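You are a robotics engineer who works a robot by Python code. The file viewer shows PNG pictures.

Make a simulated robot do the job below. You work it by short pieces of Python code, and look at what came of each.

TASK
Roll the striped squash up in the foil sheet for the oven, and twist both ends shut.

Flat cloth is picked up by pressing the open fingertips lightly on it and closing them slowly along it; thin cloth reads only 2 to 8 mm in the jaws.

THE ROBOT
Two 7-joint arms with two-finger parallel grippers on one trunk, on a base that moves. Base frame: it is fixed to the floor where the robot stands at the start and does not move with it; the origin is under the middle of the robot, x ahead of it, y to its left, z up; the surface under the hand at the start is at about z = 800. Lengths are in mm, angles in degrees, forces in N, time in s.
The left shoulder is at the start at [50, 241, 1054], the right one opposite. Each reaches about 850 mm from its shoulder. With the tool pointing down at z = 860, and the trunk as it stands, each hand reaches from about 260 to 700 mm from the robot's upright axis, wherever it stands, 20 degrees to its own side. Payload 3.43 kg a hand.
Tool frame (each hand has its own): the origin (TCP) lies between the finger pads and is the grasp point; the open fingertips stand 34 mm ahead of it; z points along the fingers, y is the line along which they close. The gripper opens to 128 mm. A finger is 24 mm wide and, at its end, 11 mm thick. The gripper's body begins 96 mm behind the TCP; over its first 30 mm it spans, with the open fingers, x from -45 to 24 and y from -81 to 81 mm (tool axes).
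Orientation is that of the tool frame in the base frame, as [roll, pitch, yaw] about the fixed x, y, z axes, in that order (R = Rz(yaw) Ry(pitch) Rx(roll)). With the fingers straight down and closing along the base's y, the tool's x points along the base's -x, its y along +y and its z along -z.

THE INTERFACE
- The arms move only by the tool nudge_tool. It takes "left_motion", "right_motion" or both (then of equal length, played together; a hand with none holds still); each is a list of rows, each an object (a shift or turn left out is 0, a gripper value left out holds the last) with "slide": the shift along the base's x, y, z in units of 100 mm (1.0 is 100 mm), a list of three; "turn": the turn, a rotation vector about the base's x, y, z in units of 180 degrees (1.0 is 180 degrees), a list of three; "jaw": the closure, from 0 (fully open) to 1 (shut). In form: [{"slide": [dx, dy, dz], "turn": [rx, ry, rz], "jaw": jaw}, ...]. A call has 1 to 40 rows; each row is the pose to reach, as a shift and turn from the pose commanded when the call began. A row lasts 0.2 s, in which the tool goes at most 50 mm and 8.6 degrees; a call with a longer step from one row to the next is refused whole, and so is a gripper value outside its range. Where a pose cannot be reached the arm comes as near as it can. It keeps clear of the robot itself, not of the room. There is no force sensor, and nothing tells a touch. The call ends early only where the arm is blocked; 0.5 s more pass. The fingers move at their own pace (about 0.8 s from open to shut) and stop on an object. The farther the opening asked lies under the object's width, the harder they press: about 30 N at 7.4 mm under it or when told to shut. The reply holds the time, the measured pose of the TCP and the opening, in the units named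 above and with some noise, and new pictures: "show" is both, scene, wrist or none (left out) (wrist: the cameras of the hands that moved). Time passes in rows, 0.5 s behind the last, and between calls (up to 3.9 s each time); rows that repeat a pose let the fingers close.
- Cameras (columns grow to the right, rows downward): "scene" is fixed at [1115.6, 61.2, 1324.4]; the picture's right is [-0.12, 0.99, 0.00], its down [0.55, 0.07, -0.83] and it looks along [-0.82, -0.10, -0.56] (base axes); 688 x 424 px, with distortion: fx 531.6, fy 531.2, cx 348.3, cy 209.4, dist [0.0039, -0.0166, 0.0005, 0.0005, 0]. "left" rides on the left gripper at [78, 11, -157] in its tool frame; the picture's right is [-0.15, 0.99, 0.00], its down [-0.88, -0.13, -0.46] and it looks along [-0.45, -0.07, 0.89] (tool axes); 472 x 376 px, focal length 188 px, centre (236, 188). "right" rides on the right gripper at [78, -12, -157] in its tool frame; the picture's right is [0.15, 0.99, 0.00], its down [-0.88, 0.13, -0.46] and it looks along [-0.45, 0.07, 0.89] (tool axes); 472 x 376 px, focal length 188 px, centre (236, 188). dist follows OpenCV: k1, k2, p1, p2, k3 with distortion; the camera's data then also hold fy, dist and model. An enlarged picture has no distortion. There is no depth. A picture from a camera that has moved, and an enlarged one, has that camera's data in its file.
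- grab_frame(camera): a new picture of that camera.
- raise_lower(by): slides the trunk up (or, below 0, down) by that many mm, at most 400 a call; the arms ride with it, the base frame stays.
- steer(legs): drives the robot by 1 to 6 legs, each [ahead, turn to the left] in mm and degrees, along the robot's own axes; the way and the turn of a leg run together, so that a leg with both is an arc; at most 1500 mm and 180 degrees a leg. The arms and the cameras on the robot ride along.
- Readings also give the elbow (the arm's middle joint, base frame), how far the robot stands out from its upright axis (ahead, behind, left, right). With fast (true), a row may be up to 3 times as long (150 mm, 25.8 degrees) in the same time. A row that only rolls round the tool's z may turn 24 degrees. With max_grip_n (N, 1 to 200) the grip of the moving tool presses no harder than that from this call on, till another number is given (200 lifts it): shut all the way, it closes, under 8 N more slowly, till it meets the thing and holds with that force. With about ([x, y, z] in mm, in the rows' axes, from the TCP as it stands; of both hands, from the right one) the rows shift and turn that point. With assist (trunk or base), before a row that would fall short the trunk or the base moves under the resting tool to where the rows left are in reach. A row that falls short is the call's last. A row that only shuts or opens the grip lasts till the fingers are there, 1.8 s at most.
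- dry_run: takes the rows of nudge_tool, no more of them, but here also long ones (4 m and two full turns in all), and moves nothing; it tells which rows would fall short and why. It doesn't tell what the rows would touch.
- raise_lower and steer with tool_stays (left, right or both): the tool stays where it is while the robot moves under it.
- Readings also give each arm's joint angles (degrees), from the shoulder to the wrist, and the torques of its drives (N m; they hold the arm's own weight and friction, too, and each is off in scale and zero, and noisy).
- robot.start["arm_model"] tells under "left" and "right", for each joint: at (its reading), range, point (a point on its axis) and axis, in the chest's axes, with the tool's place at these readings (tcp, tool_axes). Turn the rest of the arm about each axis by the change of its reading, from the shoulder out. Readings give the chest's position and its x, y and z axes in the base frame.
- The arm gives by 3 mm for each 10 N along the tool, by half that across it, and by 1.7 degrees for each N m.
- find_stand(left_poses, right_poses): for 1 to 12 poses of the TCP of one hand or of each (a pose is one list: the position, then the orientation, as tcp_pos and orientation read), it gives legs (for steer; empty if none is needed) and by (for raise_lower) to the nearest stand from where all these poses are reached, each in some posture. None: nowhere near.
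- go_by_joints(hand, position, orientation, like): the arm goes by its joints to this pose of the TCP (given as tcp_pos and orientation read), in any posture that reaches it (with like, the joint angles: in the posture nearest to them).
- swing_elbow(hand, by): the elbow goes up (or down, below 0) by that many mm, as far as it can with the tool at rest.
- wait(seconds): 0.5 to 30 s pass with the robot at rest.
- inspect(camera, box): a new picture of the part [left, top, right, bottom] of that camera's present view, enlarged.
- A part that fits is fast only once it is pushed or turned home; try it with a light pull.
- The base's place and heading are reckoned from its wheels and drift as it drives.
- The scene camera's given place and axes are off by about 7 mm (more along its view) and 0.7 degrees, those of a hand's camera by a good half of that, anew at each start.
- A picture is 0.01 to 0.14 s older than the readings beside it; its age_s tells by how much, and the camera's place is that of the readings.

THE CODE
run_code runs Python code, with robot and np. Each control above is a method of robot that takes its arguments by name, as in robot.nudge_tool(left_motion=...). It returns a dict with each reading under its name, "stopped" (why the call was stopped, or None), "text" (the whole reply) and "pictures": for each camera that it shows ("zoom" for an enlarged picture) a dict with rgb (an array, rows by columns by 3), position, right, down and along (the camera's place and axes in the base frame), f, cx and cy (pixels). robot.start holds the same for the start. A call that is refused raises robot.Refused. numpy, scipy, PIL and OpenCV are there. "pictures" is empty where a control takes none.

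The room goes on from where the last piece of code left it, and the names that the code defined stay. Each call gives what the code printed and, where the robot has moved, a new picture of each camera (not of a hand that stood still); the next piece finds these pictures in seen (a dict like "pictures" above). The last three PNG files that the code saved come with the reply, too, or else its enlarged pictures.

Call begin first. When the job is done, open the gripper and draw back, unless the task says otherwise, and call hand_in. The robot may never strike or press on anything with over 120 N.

Request:
begin()

```text
The code runs in /workdir/runs/start0.
t: 0.0
left_tcp_pos: [333.3, 166.4, 1069.6]
left_orientation: [-179.8, 0.0, 180.0]
left_width: 127.9
left_joint angles: [115.9, 40.2, -70.5, 109.0, -56.5, 115.2, -99.8]
left_joint torques: [10.93, -1.57, 5.02, -2.32, 0.06, -0.08, -0.06]
left_elbow: [270.6, 426.9, 1167.2]
right_tcp_pos: [339.9, -152.7, 1053.2]
right_orientation: [180.0, 0.1, 180.0]
right_width: 127.7
right_joint angles: [111.0, 37.6, -67.9, 109.7, -59.9, 115.2, -97.6]
right_joint torques: [9.81, -2.4, 5.18, -1.73, -0.04, -0.07, 0.02]
right_elbow: [287.0, -418.1, 1150.2]
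trunk travel left (down, up): [-225.0, 176.0]
robot x, y, heading: [-0.2, 2.3, 0.1]
stands out: [385.0, 280.0, 493.0, 483.0]
chest position: [-1.2, 0.2, 1053.0]
chest axes: [[1.0, 0.0, 0.0], [0.0, 1.0, 0.0], [0.0, 0.0, 1.0]]
at 0 s; pictures: scene, right, left
```

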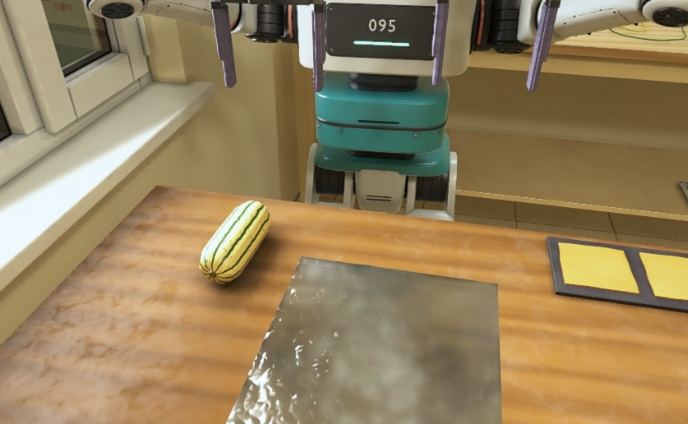

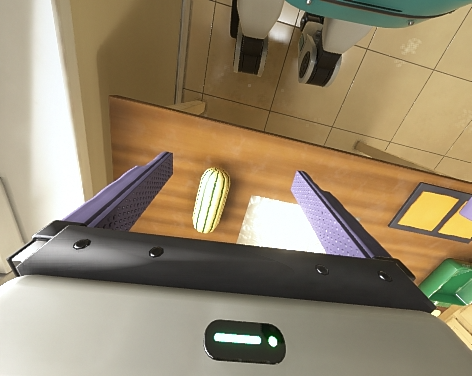

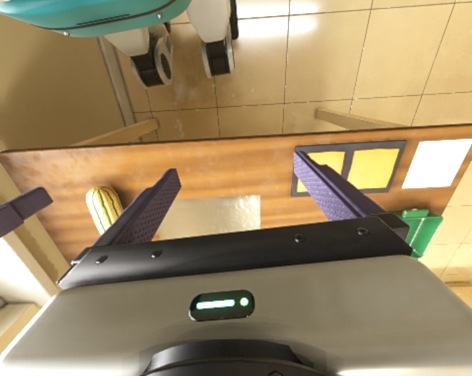

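```python
import numpy as np, cv2
from PIL import Image
s=robot.start
print(s.keys())
for k,p in s['pictures'].items():
    print(k,{a:(b if a!='rgb' else b.shape) for a,b in p.items()})
print(s['arm_model'])
for k,p in s['pictures'].items():
    Image.fromarray(p['rgb']).resize((p['rgb'].shape[1]*2,p['rgb'].shape[0]*2),Image.LANCZOS).save(f'{k}.png')
```

```text
dict_keys(['stopped', 'text', 't', 'left_tcp_pos', 'left_orientation', 'left_width', 'left_joint angles', 'left_joint torques', 'left_elbow', 'right_tcp_pos', 'right_orientation', 'right_width', 'right_joint angles', 'right_joint torques', 'right_elbow', 'trunk travel left (down, up)', 'robot x, y, heading', 'stands out', 'chest position', 'chest axes', 'pictures', 'arm_model'])
scene {'position': array([1115.6,   61.2, 1324.4]), 'right': array([-0.123 ,  0.9924,  0.    ]), 'down': array([ 0.5541,  0.0686, -0.8296]), 'along': array([-0.8233, -0.102 , -0.5583]), 'f': 531.6, 'cx': 348.3, 'cy': 209.4, 'fy': 531.2, 'dist': array([ 0.0039, -0.0166,  0.0005,  0.0005,  0.    ]), 'model': 'radial', 'age_s': 0.121, 'rgb': (424, 688, 3)}
right {'position': array([ 262.5, -163. , 1210.1]), 'right': array([-0.1475,  0.989 ,  0.0013]), 'down': array([0.8808, 0.1308, 0.455 ]), 'along': array([ 0.4499,  0.0682, -0.8905]), 'f': 188.3, 'cx': 236.0, 'cy': 188.0, 'age_s': 0.033, 'rgb': (376, 472, 3)}
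left {'position': array([ 255.9,  178.2, 1228.5]), 'right': array([0.1438, 0.9896, 0.    ]), 'down': array([ 0.8806, -0.128 ,  0.4563]), 'along': array([ 0.4516, -0.0656, -0.8899]), 'f': 188.3, 'cx': 236.0, 'cy': 188.0, 'age_s': 0.039, 'rgb': (376, 472, 3)}
{'left': {'at': [115.87, 40.18, -70.52, 109.02, -56.48, 115.16, -99.83], 'range': [[-66.0, 170.0], [-23.0, 147.0], [-147.0, 147.0], [2.0, 144.0], [-164.0, 164.0], [-115.0, 115.0], [-172.0, 172.0]], 'point': [[50.0, 176.8, 0.0], [50.0, 241.2, 0.0], [113.9, 301.2, 31.0], [271.1, 426.8, 114.6], [301.7, 348.7, 165.5], [333.5, 166.9, 252.4], [333.5, 166.9, 197.4]], 'axis': [[0.0, -1.0, 0.0], [-0.4363, 0.0, 0.8998], [-0.6874, -0.6452, -0.3333], [0.605, -0.2548, -0.7544], [-0.1558, 0.8912, -0.426], [0.9851, 0.1722, -0.0002], [0.0, 0.0009, 1.0]], 'slides': [False, False, False, False, False, False, False], 'tcp': [333.5, 166.7, 16.4], 'tool_axes': [[-1.0, -0.0014, 0.0], [-0.0014, 1.0, -0.0009], [0.0, -0.0009, -1.0]]}, 'right': {'at': [110.96, 37.59, -67.9, 109.74, -59.91, 115.16, -97.62], 'range': [[-66.0, 170.0], [-23.0, 147.0], [-147.0, 147.0], [2.0, 144.0], [-164.0, 164.0], [-115.0, 115.0], [-172.0, 172.0]], 'point': [[50.0, -176.7, 0.0], [50.0, -241.1, 0.0], [118.8, -297.9, 26.4], [287.3, -415.6, 98.9], [315.4, -336.0, 148.8], [339.9, -153.0, 235.6], [339.9, -153.0, 180.6]], 'axis': [[0.0, -1.0, 0.0], [0.3577, 0.0, -0.9338], [0.74, -0.61, 0.2835], [-0.5458, -0.2982, 0.7831], [0.1201, 0.8971, 0.4252], [-0.9912, 0.1326, 0.0], [0.0, 0.0001, -1.0]], 'slides': [False, False, False, False, False, False, False], 'tcp': [339.9, -152.9, -0.4], 'tool_axes': [[-1.0, 0.0, 0.0], [0.0, 1.0, 0.0001], [0.0, 0.0001, -1.0]]}}
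at 0 s; pictures: scene.png, right.png, left.png
```

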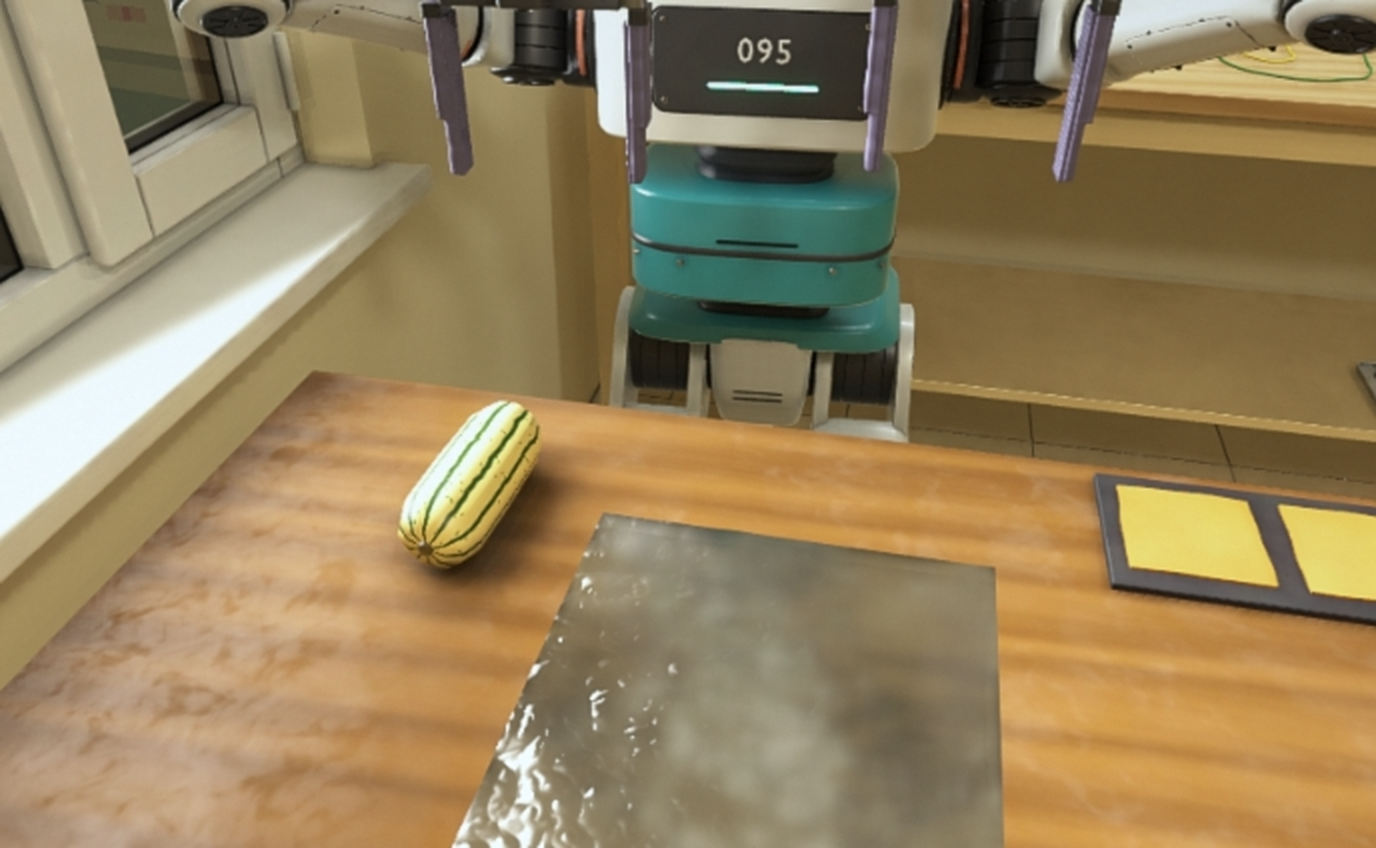

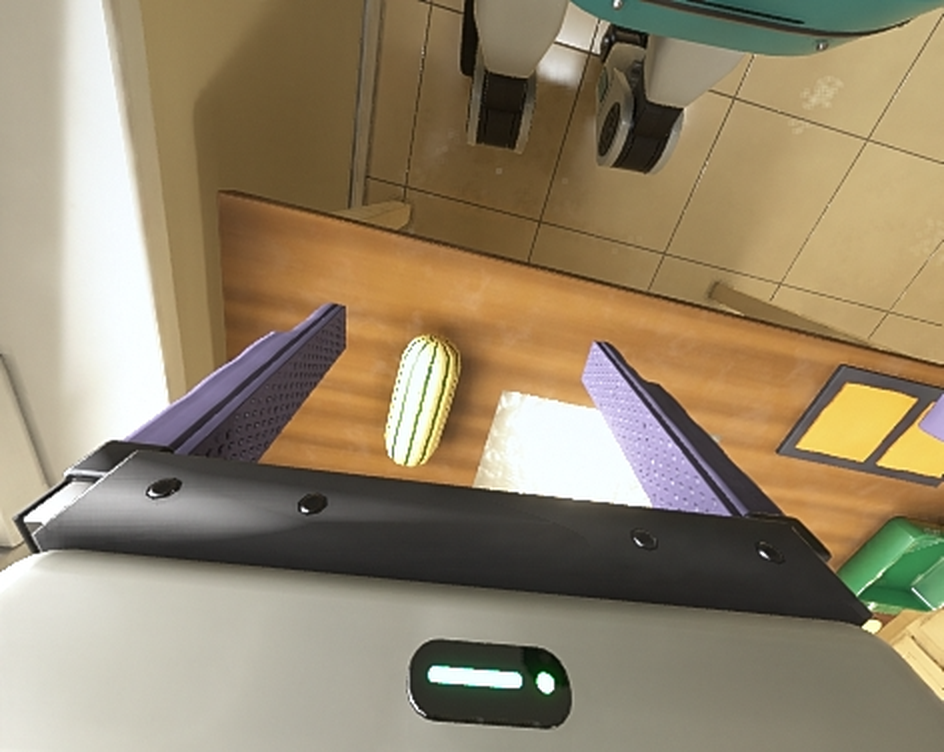

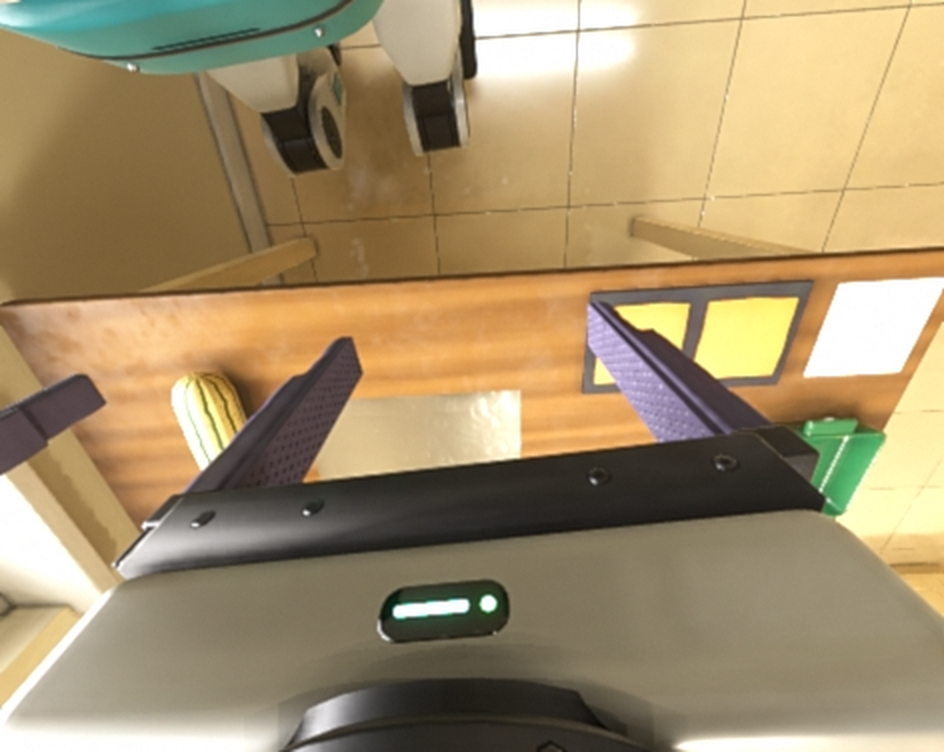

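```python
from scipy.spatial.transform import Rotation as Rot, Slerp
def ray(p,u,v):
    fx=p['f']; fy=p.get('fy',fx)
    if 'dist' in p and p['dist'] is not None:
        K=np.array([[fx,0,p['cx']],[0,fy,p['cy']],[0,0,1.]])
        x,y=cv2.undistortPoints(np.array([[[u,v]]],float),K,np.array(p['dist'],float))[0,0]
    else:
        x=(u-p['cx'])/fx; y=(v-p['cy'])/fy
    d=np.array(p['right'])*x+np.array(p['down'])*y+np.array(p['along'])
    return np.array(p['position'],float),d/np.linalg.norm(d)
def onz(p,u,v,z=800):
    o,d=ray(p,u,v); return o+d*(z-o[2])/d[2]
def proj(p,X):
    X=np.atleast_2d(np.array(X,float))-p['position']
    x=X@p['right']/(X@p['along']); y=X@p['down']/(X@p['along'])
    return np.c_[p['cx']+p['f']*x,p['cy']+p.get('fy',p['f'])*y]
def tri(*obs):
    A=np.zeros((3,3));b=np.zeros(3);rs=[]
    for p,u,v in obs:
        o,d=ray(p,u,v);M=np.eye(3)-np.outer(d,d);A+=M;b+=M@o;rs.append((o,M))
    X=np.linalg.solve(A,b)
    return X,[round(float(np.linalg.norm(M@(X-o))),1) for o,M in rs]
np.set_printoptions(precision=1,suppress=True)
P=robot.start['pictures'];S,R,L=P['scene'],P['right'],P['left']
print('foil near-right',tri((S,301.5,256.5),(R,251,195.5)))
print('foil near-left',tri((S,497.5,284),(L,260,195.5)))
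print('table corner',tri((S,157,186),(R,110,95.5),(L,0,151)))
print('tray',tri((S,547.5,237),(R,420.5,182.5),(L,295.5,146.5)))
for uv in [(301.5,256.5),(497.5,284),(226,424),(501,424),(157,186),(688,249)]:
    print(uv,onz(S,*uv))
print('sq',tri((S,213,274),(R,204,232)),tri((S,252,203),(R,215,168)))
```

```text
foil near-right (array([484. , -91.1, 801.5]), [0.6, 0.6])
foil near-left (array([505.9, 206.1, 797.1]), [0.4, 0.4])
table corner (array([ 302.3, -406.1,  791.2]), [4.7, 5.0, 7.8])
tray (array([387. , 297.7, 804.8]), [1.2, 2.4, 2.1])
(301.5, 256.5) [482.1 -90.9 800. ]
(497.5, 284) [509.3 205.7 800. ]
(226, 424) [ 780.2 -116.5  800. ]
(501, 424) [742.8 184.8 800. ]
(157, 186) [ 308.  -403.5  800. ]
(688, 249) [387.6 515.7 800. ]
sq (array([ 583.1, -194.5,  840.1]), [1.2, 1.2]) (array([ 408. , -185.6,  844.1]), [0.8, 0.8])
at 0 s; pictures: none, as the robot has not moved
```

```python
last=dict(robot.start)
def upd(r):
    for k,v in r.items():
        if k!='pictures': last[k]=v
    return r
def eul(o): return Rot.from_euler('xyz',o,degrees=True)
def meas(h): return np.array(last[h+'_tcp_pos'],float),eul(last[h+'_orientation'])
cmd={h:meas(h) for h in('left','right')}
DOWN=eul([180,0,180])
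def Rx(a): return Rot.from_euler('x',a,degrees=True)
def Ry(a): return Rot.from_euler('y',a,degrees=True)
def Rz(a): return Rot.from_euler('z',a,degrees=True)
def jaw(w): return float(np.clip(1-w/128.,0,1))
def st(r=None,hs=('left','right')):
    r=r or last
    if r.get('stopped'): print('STOPPED:',r['stopped'])
    for h in hs:
        print(h,'t',last['t'],last[h+'_tcp_pos'],last[h+'_orientation'],'w',last[h+'_width'],'err',meas(h)[0]-cmd[h][0],'\n   q',last[h+'_joint angles'],'tq',last[h+'_joint torques'])
def rows_of(h,poses):
    p0,r0=cmd[h];out=[]
    for ps in poses:
        row={'slide':[float(a) for a in (np.array(ps[0])-p0)/100],'turn':[float(a) for a in (ps[1]*r0.inv()).as_rotvec()/np.pi]}
        if len(ps)>2 and ps[2] is not None: row['jaw']=jaw(ps[2])
        out.append(row)
    return out
def play(left=None,right=None,show='none',**kw):
    n=len(left or right);r=None
    for i in range(0,n,40):
        a={}
        if left: a['left_motion']=rows_of('left',left[i:i+40])
        if right: a['right_motion']=rows_of('right',right[i:i+40])
        r=upd(robot.nudge_tool(show=show if i+40>=n else 'none',**a,**kw))
        if r['stopped']:
            print('STOPPED',r['stopped']);print(r['text'][:600])
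            for h,ps in(('left',left),('right',right)):
                if ps: cmd[h]=meas(h)
            return r
        for h,ps in(('left',left),('right',right)):
            if ps:
                e=ps[i:i+40][-1];cmd[h]=(np.array(e[0],float),e[1])
    return r
def nsteps(a,b,v=35,w=7):
    return max(1,int(np.ceil(max(np.linalg.norm(np.array(b[0])-a[0])/v,np.degrees((b[1]*a[1].inv()).magnitude())/w))))
def interp(a,b,n,wd=None):
    rv=(b[1]*a[1].inv()).as_rotvec()
    return [(np.array(a[0])+(np.array(b[0])-a[0])*k/n,Rot.from_rotvec(rv*k/n)*a[1],wd) for k in range(1,n+1)]
def go(left=None,right=None,v=35,w=7,n=None,**kw):
    T={}
    for h,t in(('left',left),('right',right)):
        if t is not None:
            T[h]=(np.array(t[0],float) if t[0] is not None else cmd[h][0],t[1] if len(t)>1 and t[1] is not None else cmd[h][1],t[2] if len(t)>2 else None)
    N=max([nsteps(cmd[h],T[h],v,w) for h in T]+[n or 1])
    return play(**{h:interp(cmd[h],T[h],N,T[h][2]) for h in T},**kw)
def dry(left=None,right=None):
    a={}
    if left: a['left_motion']=rows_of('left',left)
    if right: a['right_motion']=rows_of('right',right)
    r=robot.dry_run(**a); print(r['text'][:900]); return r
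def save(p,name,k=2):
    im=Image.fromarray(p['rgb']);im.resize((int(im.width*k),int(im.height*k)),Image.LANCZOS).save(name+'.png')
tl=([400,166,1120],Ry(-30)*DOWN);tr=([400,-153,1120],Ry(-30)*DOWN)
print((Ry(-30)*DOWN).as_matrix())
dry(left=[tl],right=[tr])
```

```text
[[-0.9  0.   0.5]
 [ 0.   1.   0. ]
 [-0.5  0.  -0.9]]
every row is in reach
at 0 s; pictures: scene
```

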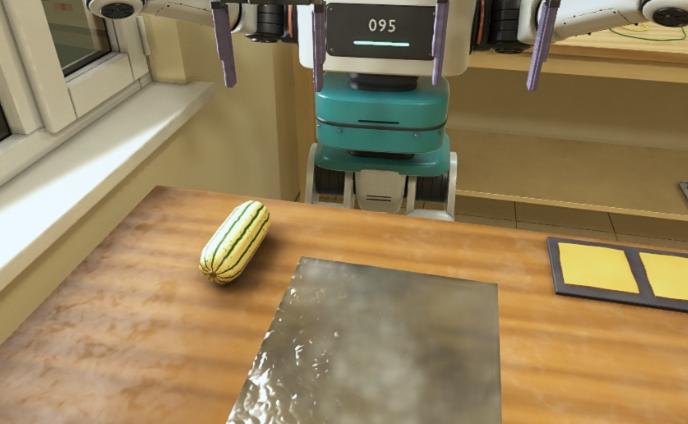

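```python
r=go(left=([520,166,1080],Ry(-35)*DOWN),right=([520,-153,1080],Ry(-35)*DOWN),show='both');st(r)
V1=r['pictures']
save(V1['left'],'left');save(V1['right'],'right')
```

```text
left t 1.7 [520.2, 167.4, 1081.9] [179.7, 34.8, -179.9] w 127.9 err [0.2 1.4 1.9] 
   q [124.0, 40.2, -91.0, 103.7, -91.1, 88.9, -116.5] tq [12.74, -1.48, 6.25, -2.23, -0.65, -0.4, -0.06]
right t 1.7 [519.4, -153.5, 1080.7] [179.9, 34.8, 179.8] w 127.7 err [-0.6 -0.5  0.7] 
   q [121.3, 38.0, -87.7, 103.1, -92.6, 90.8, -114.9] tq [10.11, -2.24, 5.99, -1.74, -0.66, -0.4, 0.02]
at 2 s; pictures: scene, right, left, left.png, right.png
```

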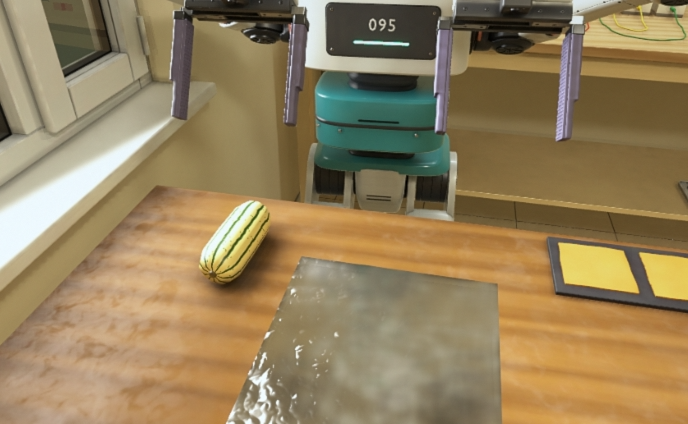

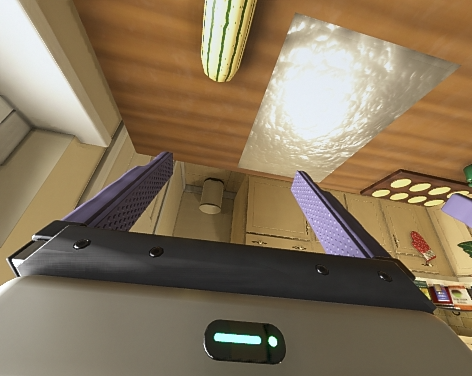

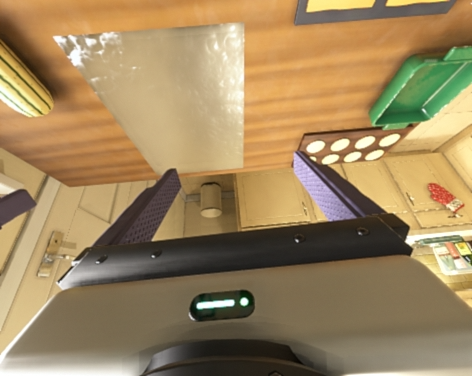

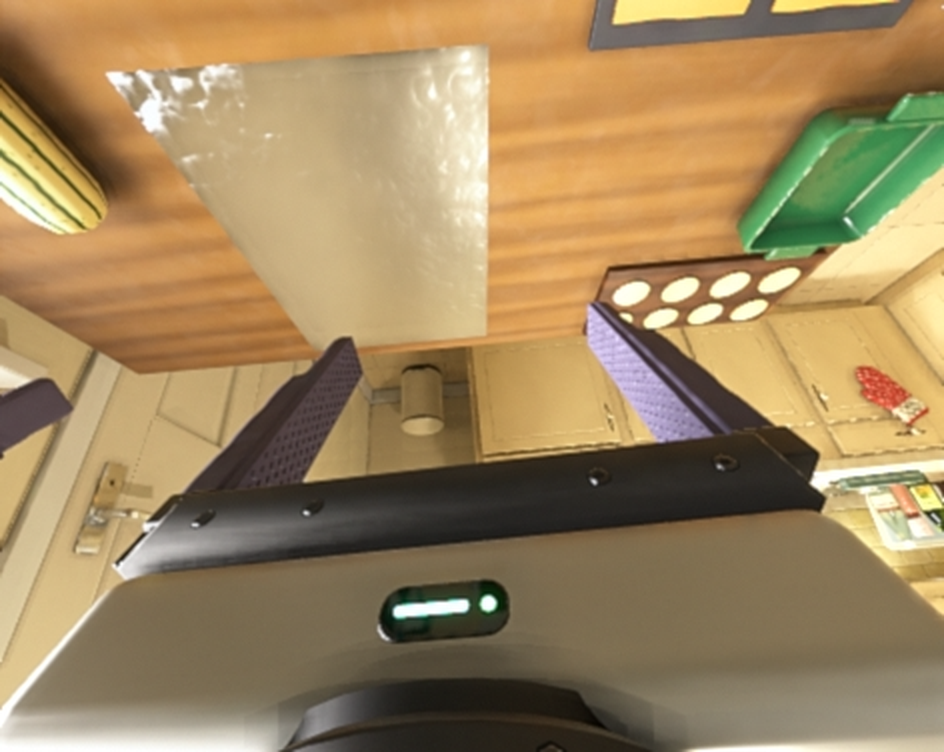

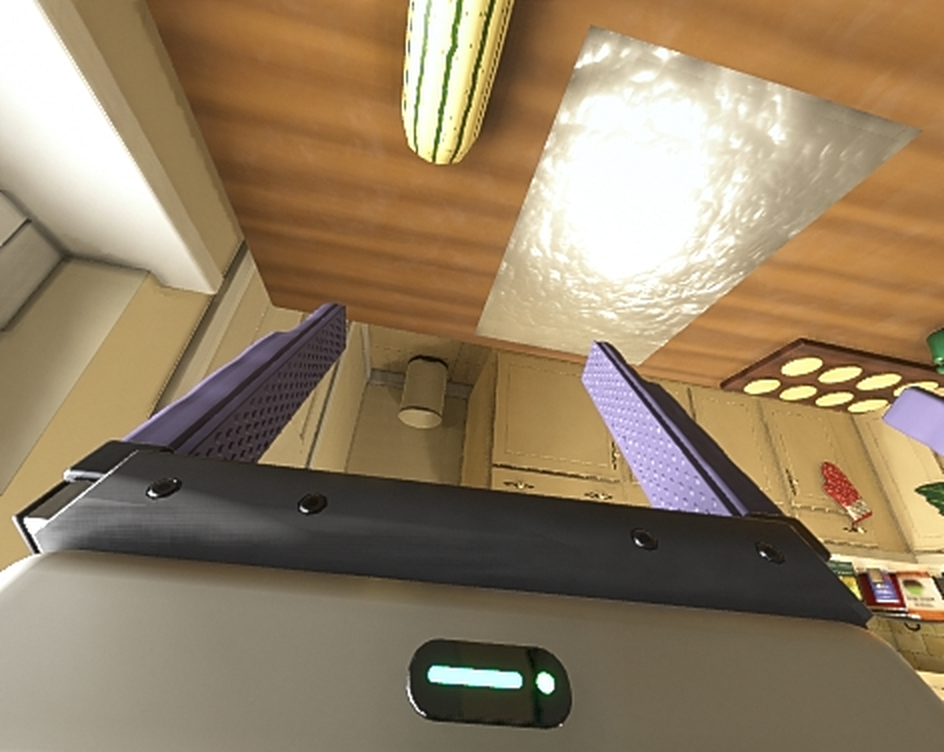

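```python
R1,L1=V1['right'],V1['left']
print('NR',tri((R1,295,13),(L1,53,36.5),(S,301.5,256.5)))
print('NL',tri((R1,460,65.5),(L1,244,22.5),(S,497.5,284)))
print('FR',onz(R1,238,167),onz(L1,161,175))
print('FL',tri((R1,320.5,183),(L1,243,167.5)),onz(R1,320.5,183),onz(L1,243,167.5))
print('far table edge',onz(R1,137,152),onz(R1,240,173),onz(L1,243,171),onz(L1,70,186))
print('green',onz(L1,370,115),onz(L1,400,62),'muffin',onz(L1,304,133),onz(L1,292,166))
print('sill',tri((S,215,84),(R,48,190)))
z=robot.inspect(camera='scene',box=[170,180,310,300]);Z0=z['pictures']['zoom'];print({a:(b if a!='rgb' else b.shape) for a,b in Z0.items()})
```

```text
NR (array([481.2, -91.7, 797.5]), [1.9, 1.6, 1.4])
NL (array([507.6, 206.3, 798.3]), [0.5, 0.6, 0.2])
FR [ 891.3 -125.7  800. ] [ 882.  -110.3  800. ]
FL (array([904.1, 170.6, 805.9]), [3.8, 3.8]) [920.  179.1 800. ] [906.1 170.6 800. ]
far table edge [ 885.4 -456.2  800. ] [ 926.2 -114.   800. ] [927.8 168.8 800. ] [ 870.9 -433.2  800. ]
green [748.6 515.9 800. ] [616.7 508.6 800. ] muffin [779.3 353.1 800. ] [939.4 342.7 800. ]
sill (array([ 351.3, -269.9, 1052.5]), [39.0, 39.0])
{'position': array([1115.6,   61.2, 1324.4]), 'right': array([-0.1,  1. ,  0. ]), 'down': array([ 0.6,  0.1, -0.8]), 'along': array([-0.8, -0.1, -0.6]), 'f': 1860.6, 'cx': 723.1, 'cy': 103.2, 'age_s': 0.081, 'rgb': (420, 688, 3)}
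at 2 s; pictures: 006_zoom.png
```

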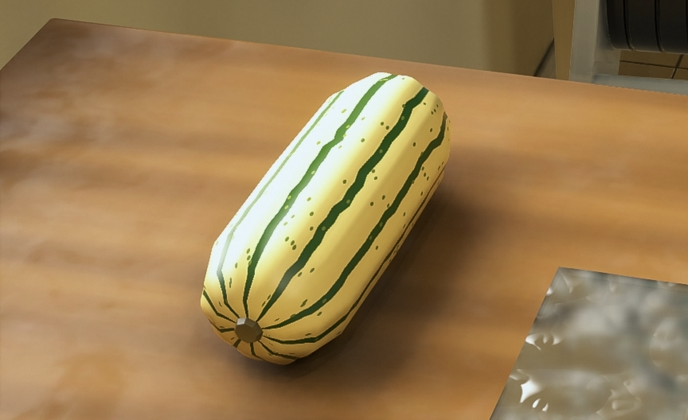

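```python
import time
from scipy.optimize import least_squares
# side silhouette rays (tangent to cylinder)
obs=[(Z0,215,245),(Z0,270,168),(Z0,325,100),(Z0,345,325),(Z0,400,240),(Z0,447,160),
     (R1,202,45),(R1,203,10),(R1,256,3),(R1,246,40),(R,193,212),(R,199,183),(R,222,213),(R,229.5,187)]
def res(x):
    a=np.array([400,x[0],800+x[2]]);b=np.array([580,x[1],800+x[2]]);ax=(b-a)/np.linalg.norm(b-a)
    out=[]
    for p,u,v in obs:
        o,d=ray(p,u,v);n=np.cross(d,ax);n/=np.linalg.norm(n);out.append(abs((o-a)@n)-x[3])
    return out
f=least_squares(res,[-186,-194,35,35]);print(f.x,np.array(res(f.x)))
zc=800+f.x[2]
print('stem',onz(Z0,248,330,zc),'far end R1',onz(R1,219,82,zc),'near end R',onz(R,216,167,zc),'far R',onz(R,204,233,zc))
```

```text
[-177.9 -199.4   30.8   32.6] [-1.8 -0.5 -1.6 -0.8 -0.4 -1.8  0.6  2.6 -0.4 -1.4  0.4  0.2  2.5  2.5]
stem [ 573.4 -198.6  830.8] far end R1 [ 585.5 -198.1  830.8] near end R [ 410.5 -183.7  830.8] far R [ 595.  -196.3  830.8]
at 2 s; pictures: none, as the robot has not moved
```

```python
def P6(p,r): return [float(a) for a in p]+[float(a) for a in r.as_euler('xyz',degrees=True)]
for yl,yr in[(90,-90),(-90,90)]:
    lp=[P6([710,140,834],Rz(yl)*DOWN),P6([500,140,860],Ry(-70)*Rz(yl)*DOWN),P6([480,140,834],Rz(yl)*DOWN)]
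    rp=[P6([710,-60,834],Rz(yr)*DOWN),P6([500,-60,860],Ry(-70)*Rz(yr)*DOWN),P6([480,-60,834],Rz(yr)*DOWN)]
    print(yl,yr,robot.find_stand(left_poses=lp,right_poses=rp)['text'])
    dry(left=[([600,140,900],Rz(yl)*DOWN),([690,140,834],Rz(yl)*DOWN)],right=[([600,-60,900],Rz(yr)*DOWN),([690,-60,834],Rz(yr)*DOWN)])
print(last['stands out'])
```

```text
90 -90 legs: None
by: None
left hand would fall short: row 2 (row 2: the arm is stretched; short by 49.0 mm and 0.0 degrees; no clear posture reaches the last pose from here; it does with the base 100.0 mm ahead and 0.0 to the left; it does with the tool turned by [0.0, -30.0, 0.0] degrees about the base axes; with assist the robot looks for a place from which the rows are in reach)
right hand would fall short: row 2 (row 2: joint 4 at its end (1 is at the shoulder); short by 72.0 mm and 0.0 degrees; no clear posture reaches the last pose from here; it does with the base 200.0 mm ahead and 0.0 to the left; it does with the tool turned by [21.0, -21.0, 0.0] degrees about the base axes; with assist the robot looks for a place from which the rows are in reach)
-90 90 legs: None
by: None
left hand would fall short: row 1, 2 (row 1: joint 7 at its end (1 is at the shoulder); short by 100.0 mm and 49.0 degrees; no clear posture reaches the last pose from here; it does with the base 100.0 mm ahead and 0.0 to the left; it does with the tool turned by [0.0, -30.0, 0.0] degrees about the base axes; with assist the robot looks for a place from which the rows are in reach)
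right hand would fall short: row 1, 2 (row 1: joint 7 at its end (1 is at the shoulder); short by 103.0 mm and 45.0 degrees; no clear posture reaches the last pose from here; it does with the base 200.0 mm ahead and 0.0 to the left; it does with the tool turned by [0.0, -30.0, 0.0] degrees about the base axes; with assist the robot looks for a place from which the rows are in reach)
[550.0, 280.0, 486.0, 476.0]
at 2 s; pictures: scene
```

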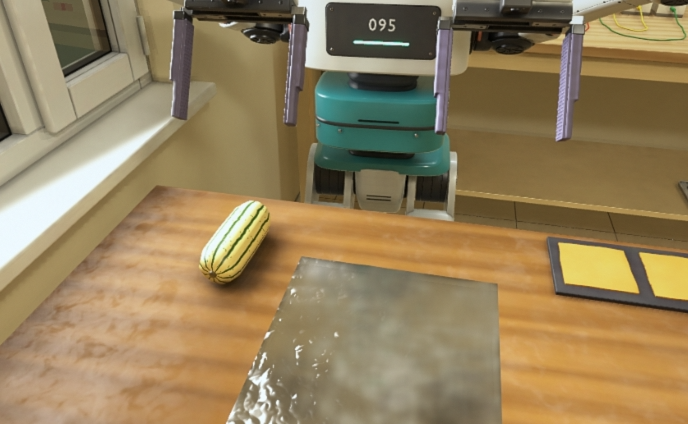

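```python
AM=robot.start['arm_model']
def fk(h,q,chest=None,full=False):
    m=AM[h];chest=np.array(last['chest position'] if chest is None else chest,float)
    Rm=np.eye(3);t=np.zeros(3);pts=[];axs=[]
    for i in range(7):
        a=np.array(m['axis'][i],float);a/=np.linalg.norm(a);p=np.array(m['point'][i],float)
        pts.append(Rm@p+t+chest);axs.append(Rm@a)
        Ri=Rot.from_rotvec(a*np.radians(q[i]-m['at'][i])).as_matrix()
        t=Rm@(p-Ri@p)+t;Rm=Rm@Ri
    pos=Rm@np.array(m['tcp'])+t+chest;Rr=Rot.from_matrix(Rm@np.array(m['tool_axes']).T)
    return (pos,Rr,np.array(pts),np.array(axs)) if full else (pos,Rr)
for h in AM:
    p,r_=fk(h,last[h+'_joint angles']);print(p,r_.as_euler('xyz',degrees=True),last[h+'_tcp_pos'],last['chest position'])
def ik(h,pos,rot,q0=None,chest=None,wq=0.02):
    rg=np.array(AM[h]['range']);q0=np.clip(np.array(last[h+'_joint angles'] if q0 is None else q0,float),rg[:,0]+.5,rg[:,1]-.5)
    def f(q):
        p,r_=fk(h,q,chest);return np.r_[p-pos,np.degrees((r_*rot.inv()).as_rotvec())*3,wq*(q-q0)]
    s=least_squares(f,q0,bounds=(rg[:,0],rg[:,1]),max_nfev=60)
    return s.x,np.linalg.norm(s.fun[:6])
def chain(h,poses,chest=None,q0=None):
    q=q0
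    for ps in poses:
        q,e=ik(h,np.array(ps[0],float),ps[1],q,chest);print(h,np.array(ps[0]),'q',q,'err %.1f'%e,'elbow',fk(h,q,chest,True)[2][3])
    return q
for ch in([120,0,1053],[120,0,1130]):
  print(ch)
  for h,y,sg in(('left',150,1),('right',-90,-1)):
    Y=Rz(90*sg)*DOWN
    chain(h,[([600,y,900],Y),([710,y,834],Y),([660,y,940],Ry(-20)*Y),([560,y,920],Ry(-50)*Y),([490,y,850],Ry(-50)*Y),([480,y,834],Y)],ch)
```

```text
[ 521.2  167.5 1080.8] [179.7  34.8 180. ] [520.2, 167.4, 1081.9] [0.5, -0.1, 1054.7]
[ 520.9 -152.8 1079.9] [180.   34.7 179.9] [519.4, -153.5, 1080.7] [0.5, -0.1, 1054.7]
[120, 0, 1053]
left [600 150 900] q [ 110.8   33.  -103.6   93.4  -72.8   87.2  -32.1] err 0.0 elbow [ 424.4  393.9 1144.8]
left [710 150 834] q [  99.6   18.9 -105.8   60.2  -75.7   83.8  -50.8] err 0.0 elbow [ 466.1  323.7 1097.7]
left [660 150 940] q [ 113.9   34.7 -102.    97.3  -88.    79.9  -28. ] err 0.0 elbow [ 414.8  401.6 1157. ]
left [560 150 920] q [ 108.3   44.9 -102.9  143.5 -131.7   88.4   11.9] err 0.0 elbow [ 393.   446.1 1121.9]
left [490 150 850] q [  90.1   30.1 -102.1  144.  -137.9  109.5   23.9] err 37.6 elbow [ 448.   379.6 1049.4]
left [480 150 834] q [ 84.6  43.4 -80.6 123.6 -90.1  96.9 -10.1] err 0.0 elbow [ 408.1  439.7 1033.9]
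right [600 -90 900] q [107.4  24.1 -98.9  89.  -74.1  88.7 -26.5] err 0.0 elbow [ 448.6 -349.8 1137.2]
right [710 -90 834] q [  97.4   10.5 -102.1   54.4  -77.8   85.6  -47.3] err 0.0 elbow [ 476.4 -278.5 1088.6]
right [660 -90 940] q [111.2  25.4 -98.4  92.8 -89.3  82.1 -22.7] err 0.0 elbow [ 440.  -356.4 1154.7]
right [560 -90 920] q [ 107.5   29.9 -101.   137.4 -128.9   93.3   19.2] err 0.0 elbow [ 436.8 -378.6 1133.2]
right [490 -90 850] q [  96.6   18.5 -108.4  144.  -137.7  107.2   35.9] err 10.2 elbow [ 468.7 -321.8 1081.3]
right [480 -90 834] q [ 87.3  31.7 -83.8 118.8 -89.7  95.3  -3.1] err 0.0 elbow [ 444.  -387.2 1042.1]
[120, 0, 1130]
left [600 150 900] q [ 101.5   33.7 -104.5   95.6  -81.1   81.2  -30.1] err 0.0 elbow [ 434.1  397.1 1178.8]
left [710 150 834] q [  90.9   18.5 -105.    58.9  -81.5   78.   -50.6] err 0.0 elbow [ 470.1  321.2 1129.7]
left [660 150 940] q [ 103.6   36.  -101.8  100.6  -98.2   75.7  -23.8] err 0.0 elbow [ 426.   407.4 1187.6]
left [560 150 920] q [  91.9   44.1 -107.2  142.2 -151.1   89.8   14. ] err 0.0 elbow [ 405.7  443.4 1131.8]
left [490 150 850] q [  88.1   29.1 -128.1  144.  -164.   101.2   36.4] err 13.8 elbow [ 447.8  378.4 1108.5]
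left [480 150 834] q [ 87.3  43.1 -99.2 122.5 -97.7  81.8  -9.9] err 0.0 elbow [ 409.3  438.7 1115.5]
right [600 -90 900] q [ 98.   24.7 -99.7  91.1 -82.8  83.6 -24.6] err 0.0 elbow [ 457.5 -353.  1167. ]
right [710 -90 834] q [  88.7   10.  -101.2   53.   -84.1   80.2  -47.4] err 0.0 elbow [ 478.6 -275.7 1119.2]
right [660 -90 940] q [100.8  26.5 -98.2  96.1 -99.6  78.8 -18.8] err 0.0 elbow [ 451.8 -361.7 1181. ]
right [560 -90 920] q [  92.2   29.1 -105.9  136.2 -146.6   95.8   20.4] err 0.0 elbow [ 450.3 -375.1 1135.3]
right [490 -90 850] q [  80.6   22.  -117.5  140.8 -161.6  106.8   32.2] err 0.0 elbow [ 458.5 -341.1 1072.6]
right [480 -90 834] q [  76.3   31.8  -87.1  117.7 -102.3   91.5   -4.6] err 0.0 elbow [ 436.5 -387.5 1066.2]
at 2 s; pictures: none, as the robot has not moved
```

```python
r=go(left=([450,166,1050],DOWN),right=([400,-170,1050],DOWN))
r=upd(robot.steer(legs=[[110,0]]));print(r['text'])
for h in cmd: cmd[h]=meas(h)
```

```text
t: 4.8
left_tcp_pos: [557.7, 166.0, 1051.9]
left_orientation: [179.9, 0.1, 179.9]
left_width: 127.9
left_joint angles: [122.7, 33.5, -93.5, 87.5, -63.2, 105.4, -123.2]
left_joint torques: [13.8, -0.91, 5.86, -2.19, 0.04, -0.06, -0.06]
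left_elbow: [385.2, 395.3, 1199.0]
right_tcp_pos: [508.5, -170.6, 1050.7]
right_orientation: [179.8, -0.1, -179.8]
right_width: 127.7
right_joint angles: [123.7, 39.1, -90.3, 99.1, -59.9, 105.7, -115.8]
right_joint torques: [10.48, -2.56, 5.71, -1.94, -0.07, -0.08, 0.02]
right_elbow: [366.7, -420.5, 1194.3]
trunk travel left (down, up): [-225.0, 176.0]
robot x, y, heading: [107.4, 1.4, 0.2]
stands out: [497.0, 280.0, 459.0, 482.0]
chest position: [108.9, 1.3, 1053.9]
chest axes: [[1.0, 0.0004, -0.0003], [-0.0004, 1.0, 0.0], [0.0003, 0.0, 1.0]]
at 5 s; pictures: scene, right, left
```

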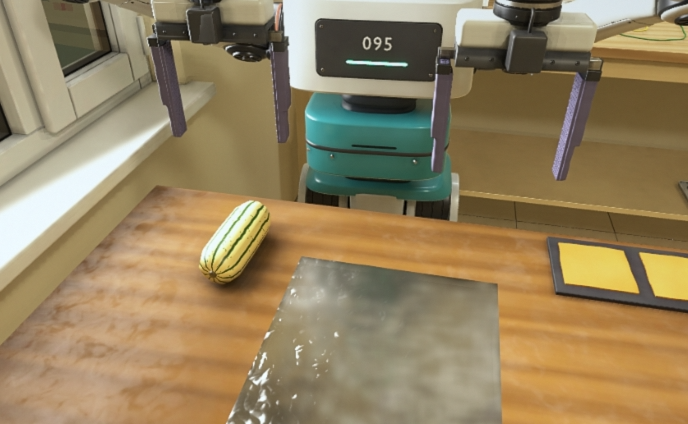

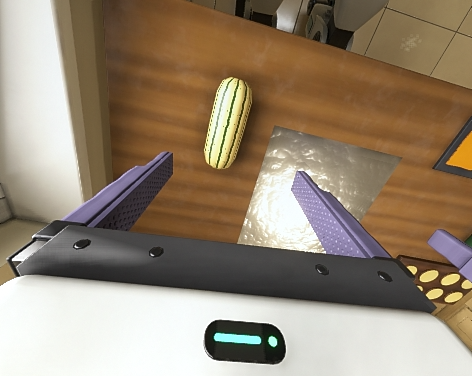

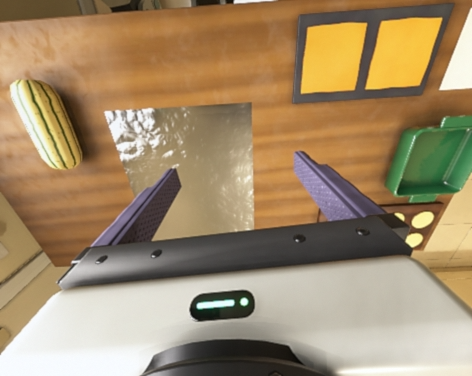

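```python
p=seen['right']
print(onz(p,233,77,832),onz(p,219,169,832),onz(p,208,122,832),onz(p,247,128,832),'foil',onz(p,274,126),onz(p,403,157))
p=seen['left'];print('foil',onz(p,104,110),onz(p,252,102))
r=go(right=([493,-188,930],Rz(-6.5)*DOWN),show='both');st(r,['right'])
save(r['pictures']['right'],'right')
```

```text
[ 410.9 -187.6  832. ] [ 582.2 -193.1  832. ] [ 490.7 -224.   832. ] [ 490.6 -149.   832. ] foil [483.3 -91.5 800. ] [505.8 211.5 800. ]
foil [474.7 -86.9 800. ] [503.4 207.5 800. ]
right t 6.0 [494.1, -187.8, 929.2] [180.0, 0.0, 173.4] w 127.7 err [ 1.1  0.2 -0.8] 
   q [114.4, 47.7, -96.9, 116.1, -70.4, 93.0, -105.5] tq [10.34, -3.28, 5.95, -1.58, 0.03, 0.04, 0.07]
at 6 s; pictures: scene, right, right.png
```

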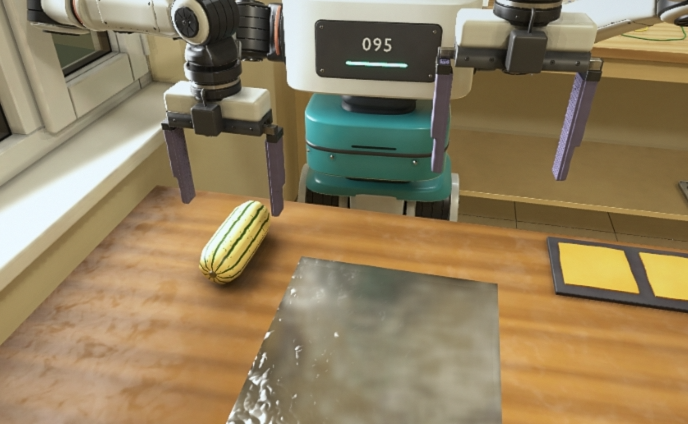

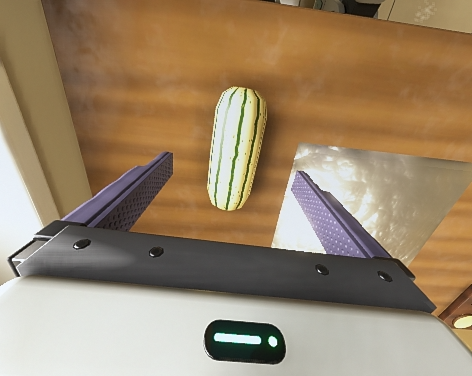

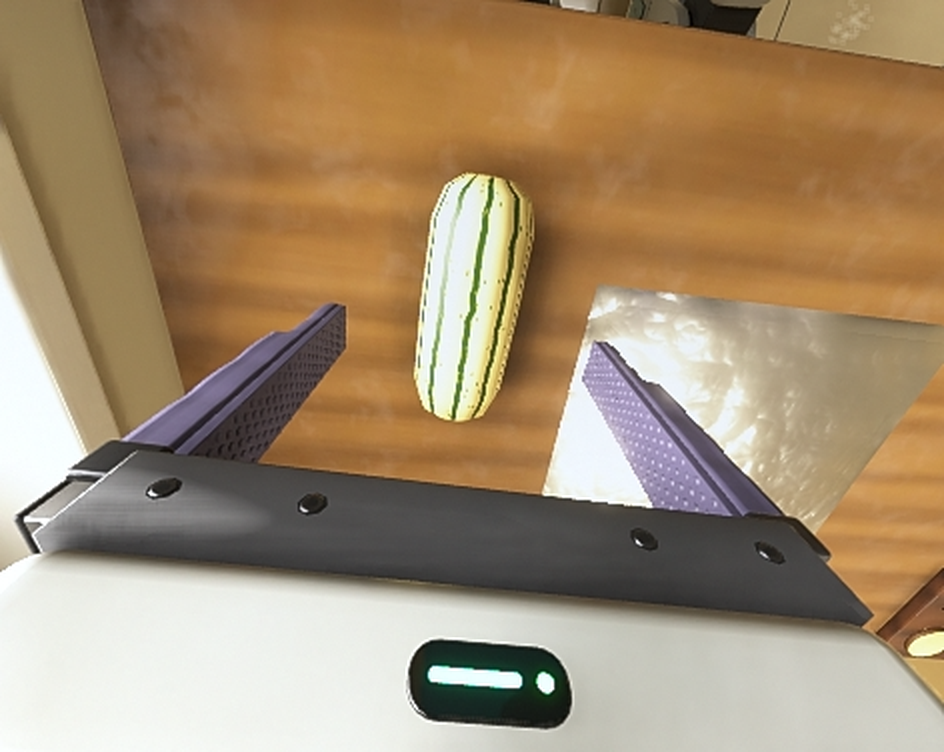

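```python
p=r['pictures']['right']
for a,b in[((215.5,112),(267,115)),((210,150),(259,155)),((207.5,188),(251,193))]:
    A,B=onz(p,*a,834),onz(p,*b,834);print((A+B)/2,np.linalg.norm(A-B))
print(onz(p,238,86.5,834),onz(p,227,210.5,838))
def jac_force(h,dq):
    _,_,pts,axs=fk(h,last[h+'_joint angles'],full=True);p=meas(h)[0]
    J=np.array([np.cross(axs[i],(p-pts[i])/1000) for i in range(7)])
    return np.linalg.lstsq(J,np.array(dq),rcond=None)[0]
G=Rz(-5)*DOWN
r=go(right=([494,-189,845],G),v=20)
t0=None
for z in [841,839,837,836,835,834,833,832]:
    r=go(right=([494,-189,z],G));tq=np.array(last['right_joint torques'])
    if t0 is None:t0=tq
    F=jac_force('right',tq-t0)
    print(z,last['right_tcp_pos'],last['right_orientation'],F)
    if last['right_tcp_pos'][2]-z>1.8: break
```

```text
[ 438.9 -180.4  834. ] 64.78042758669223
[ 489.3 -187.3  834. ] 67.76927829130115
[ 548.6 -193.7  834. ] 66.47673240923999
[ 409.2 -185.6  834. ] [ 582.3 -196.8  838. ]
841 [494.9, -187.8, 841.3] [-179.8, -0.2, 175.0] [0. 0. 0.]
839 [493.9, -188.4, 839.7] [-179.7, -0.2, 175.0] [ 0.3  0.6 -0.8]
837 [494.6, -188.6, 836.1] [-179.7, -0.2, 175.0] [ 0.2  0.7 -0.8]
836 [495.0, -188.0, 835.1] [-179.8, -0.2, 175.0] [ 0.3  0.3 -0.7]
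835 [494.5, -188.1, 834.3] [-179.8, -0.2, 175.0] [-0.2 -0.3  0. ]
834 [494.5, -188.1, 834.2] [-179.8, -0.1, 175.0] [ 0.3  0.4 -3. ]
833 [494.4, -188.0, 834.1] [-180.0, 0.0, 175.0] [ 0.   0.1 -4.1]
832 [494.4, -188.0, 834.1] [-180.0, 0.0, 175.0] [ 0.6  1.2 -5. ]
at 12 s; pictures: scene, right
```

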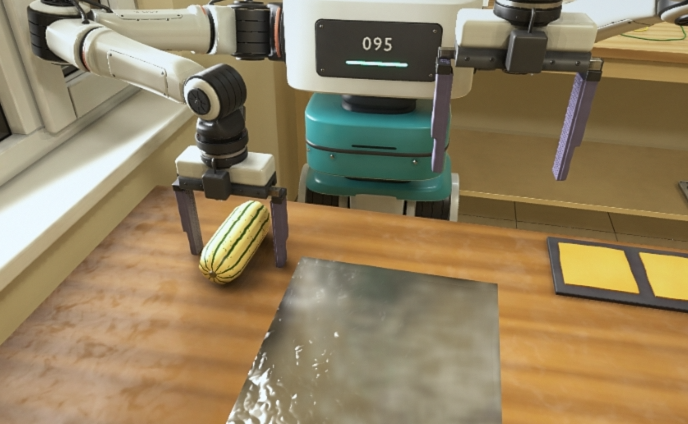

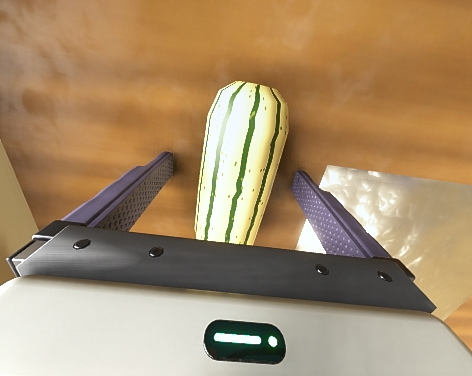

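```python
G=Rz(-6.7)*DOWN
r=go(right=([494,-188,846],G))
r=go(right=(None,None,80),n=2)
r=go(right=(None,None,0),n=7,max_grip_n=20);st(r,['right'])
r=go(right=([494,-188,900],G),v=15);st(r,['right'])
r=go(right=([470,-260,960],G),v=25,show='both');st(r,['right'])
```

```text
right t 15.5 [494.7, -185.9, 844.6] [180.0, 0.0, 173.4] w 68.0 err [ 0.7  2.1 -1.4] 
   q [105.3, 48.6, -102.4, 119.6, -81.6, 84.4, -103.8] tq [10.12, -2.59, 6.18, -0.22, -0.04, -0.09, 0.02]
right t 16.7 [494.2, -186.7, 899.9] [180.0, 0.0, 173.4] w 68.0 err [ 0.2  1.3 -0.1] 
   q [111.3, 48.2, -98.9, 117.7, -74.2, 89.9, -105.0] tq [11.03, -3.16, 7.17, -1.45, -0.04, 0.0, 0.06]
STOPPED stopped in row 4 (right hand): the arm was blocked; the commanded pose is now the measured one
t: 18.1
left_tcp_pos: [558.6, 166.3, 1050.7]
left_orientation: [180.0, 0.1, 179.9]
left_width: 127.9
left_joint angles: [122.8, 33.4, -93.5, 87.2, -63.1, 105.6, -123.3]
left_joint torques: [13.17, -0.9, 5.7, -1.94, 0.04, -0.04, -0.06]
left_elbow: [386.6, 396.1, 1198.8]
right_tcp_pos: [475.4, -248.9, 951.1]
right_orientation: [180.0, -0.1, 173.4]
right_width: 68.0
right_joint angles: [118.4, 59.3, -96.2, 119.3, -68.4, 98.7, -112.5]
right_joint torques: [10.13, -3.38, 6.79, -1.8, -0.05, -0.06, 0.04]
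right_elbow: [314.7, -500.2, 1132.0]
right joints allow a turn about the tool's z of: [300.0, -60
STOPPED: stopped in row 4 (right hand): the arm was blocked; the commanded pose is now the measured one
right t 18.1 [475.4, -248.9, 951.1] [180.0, -0.1, 173.4] w 68.0 err [0. 0. 0.] 
   q [118.4, 59.3, -96.2, 119.3, -68.4, 98.7, -112.5] tq [10.13, -3.38, 6.79, -1.8, -0.05, -0.06, 0.04]
at 18 s; pictures: scene, right
```

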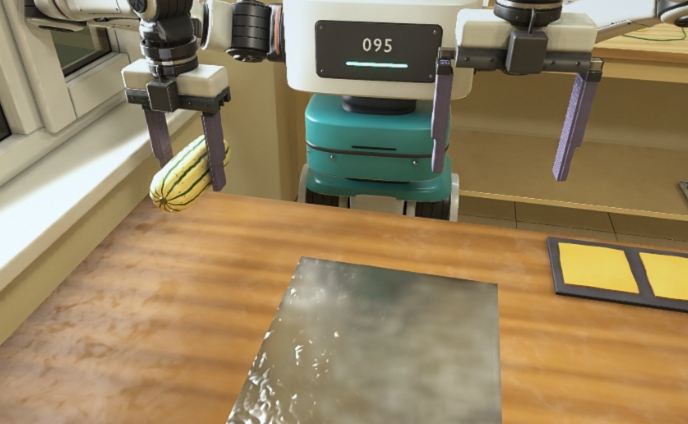

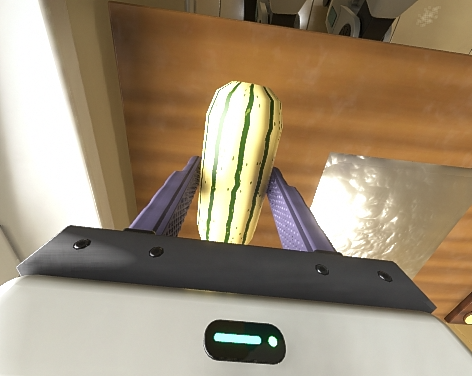

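```python
Rb=seen['right'];Sb=seen['scene']
r=go(right=([490,-190,960],G),v=20,show='both');st(r,['right']);print(last['right_elbow'],last['stands out'])
save(r['pictures']['scene'],'scene');save(Sb,'scene_b')
d=np.abs(r['pictures']['scene']['rgb'].astype(int)-S['rgb'].astype(int)).max(2).astype(np.uint8)
Image.fromarray(np.clip(d.astype(int)*3,0,255).astype(np.uint8)).save('diff.png')
```

```text
right t 19.4 [489.3, -189.0, 959.9] [179.7, 0.3, 173.3] w 68.0 err [-0.7  1.  -0.1] 
   q [117.1, 48.0, -94.2, 114.9, -67.0, 96.3, -105.7] tq [10.61, -2.71, 7.26, -1.79, -0.03, -0.13, -0.02]
[356.8, -457.4, 1151.8] [497.0, 280.0, 459.0, 519.0]
at 19 s; pictures: scene, right, scene.png, scene_b.png, diff.png
```

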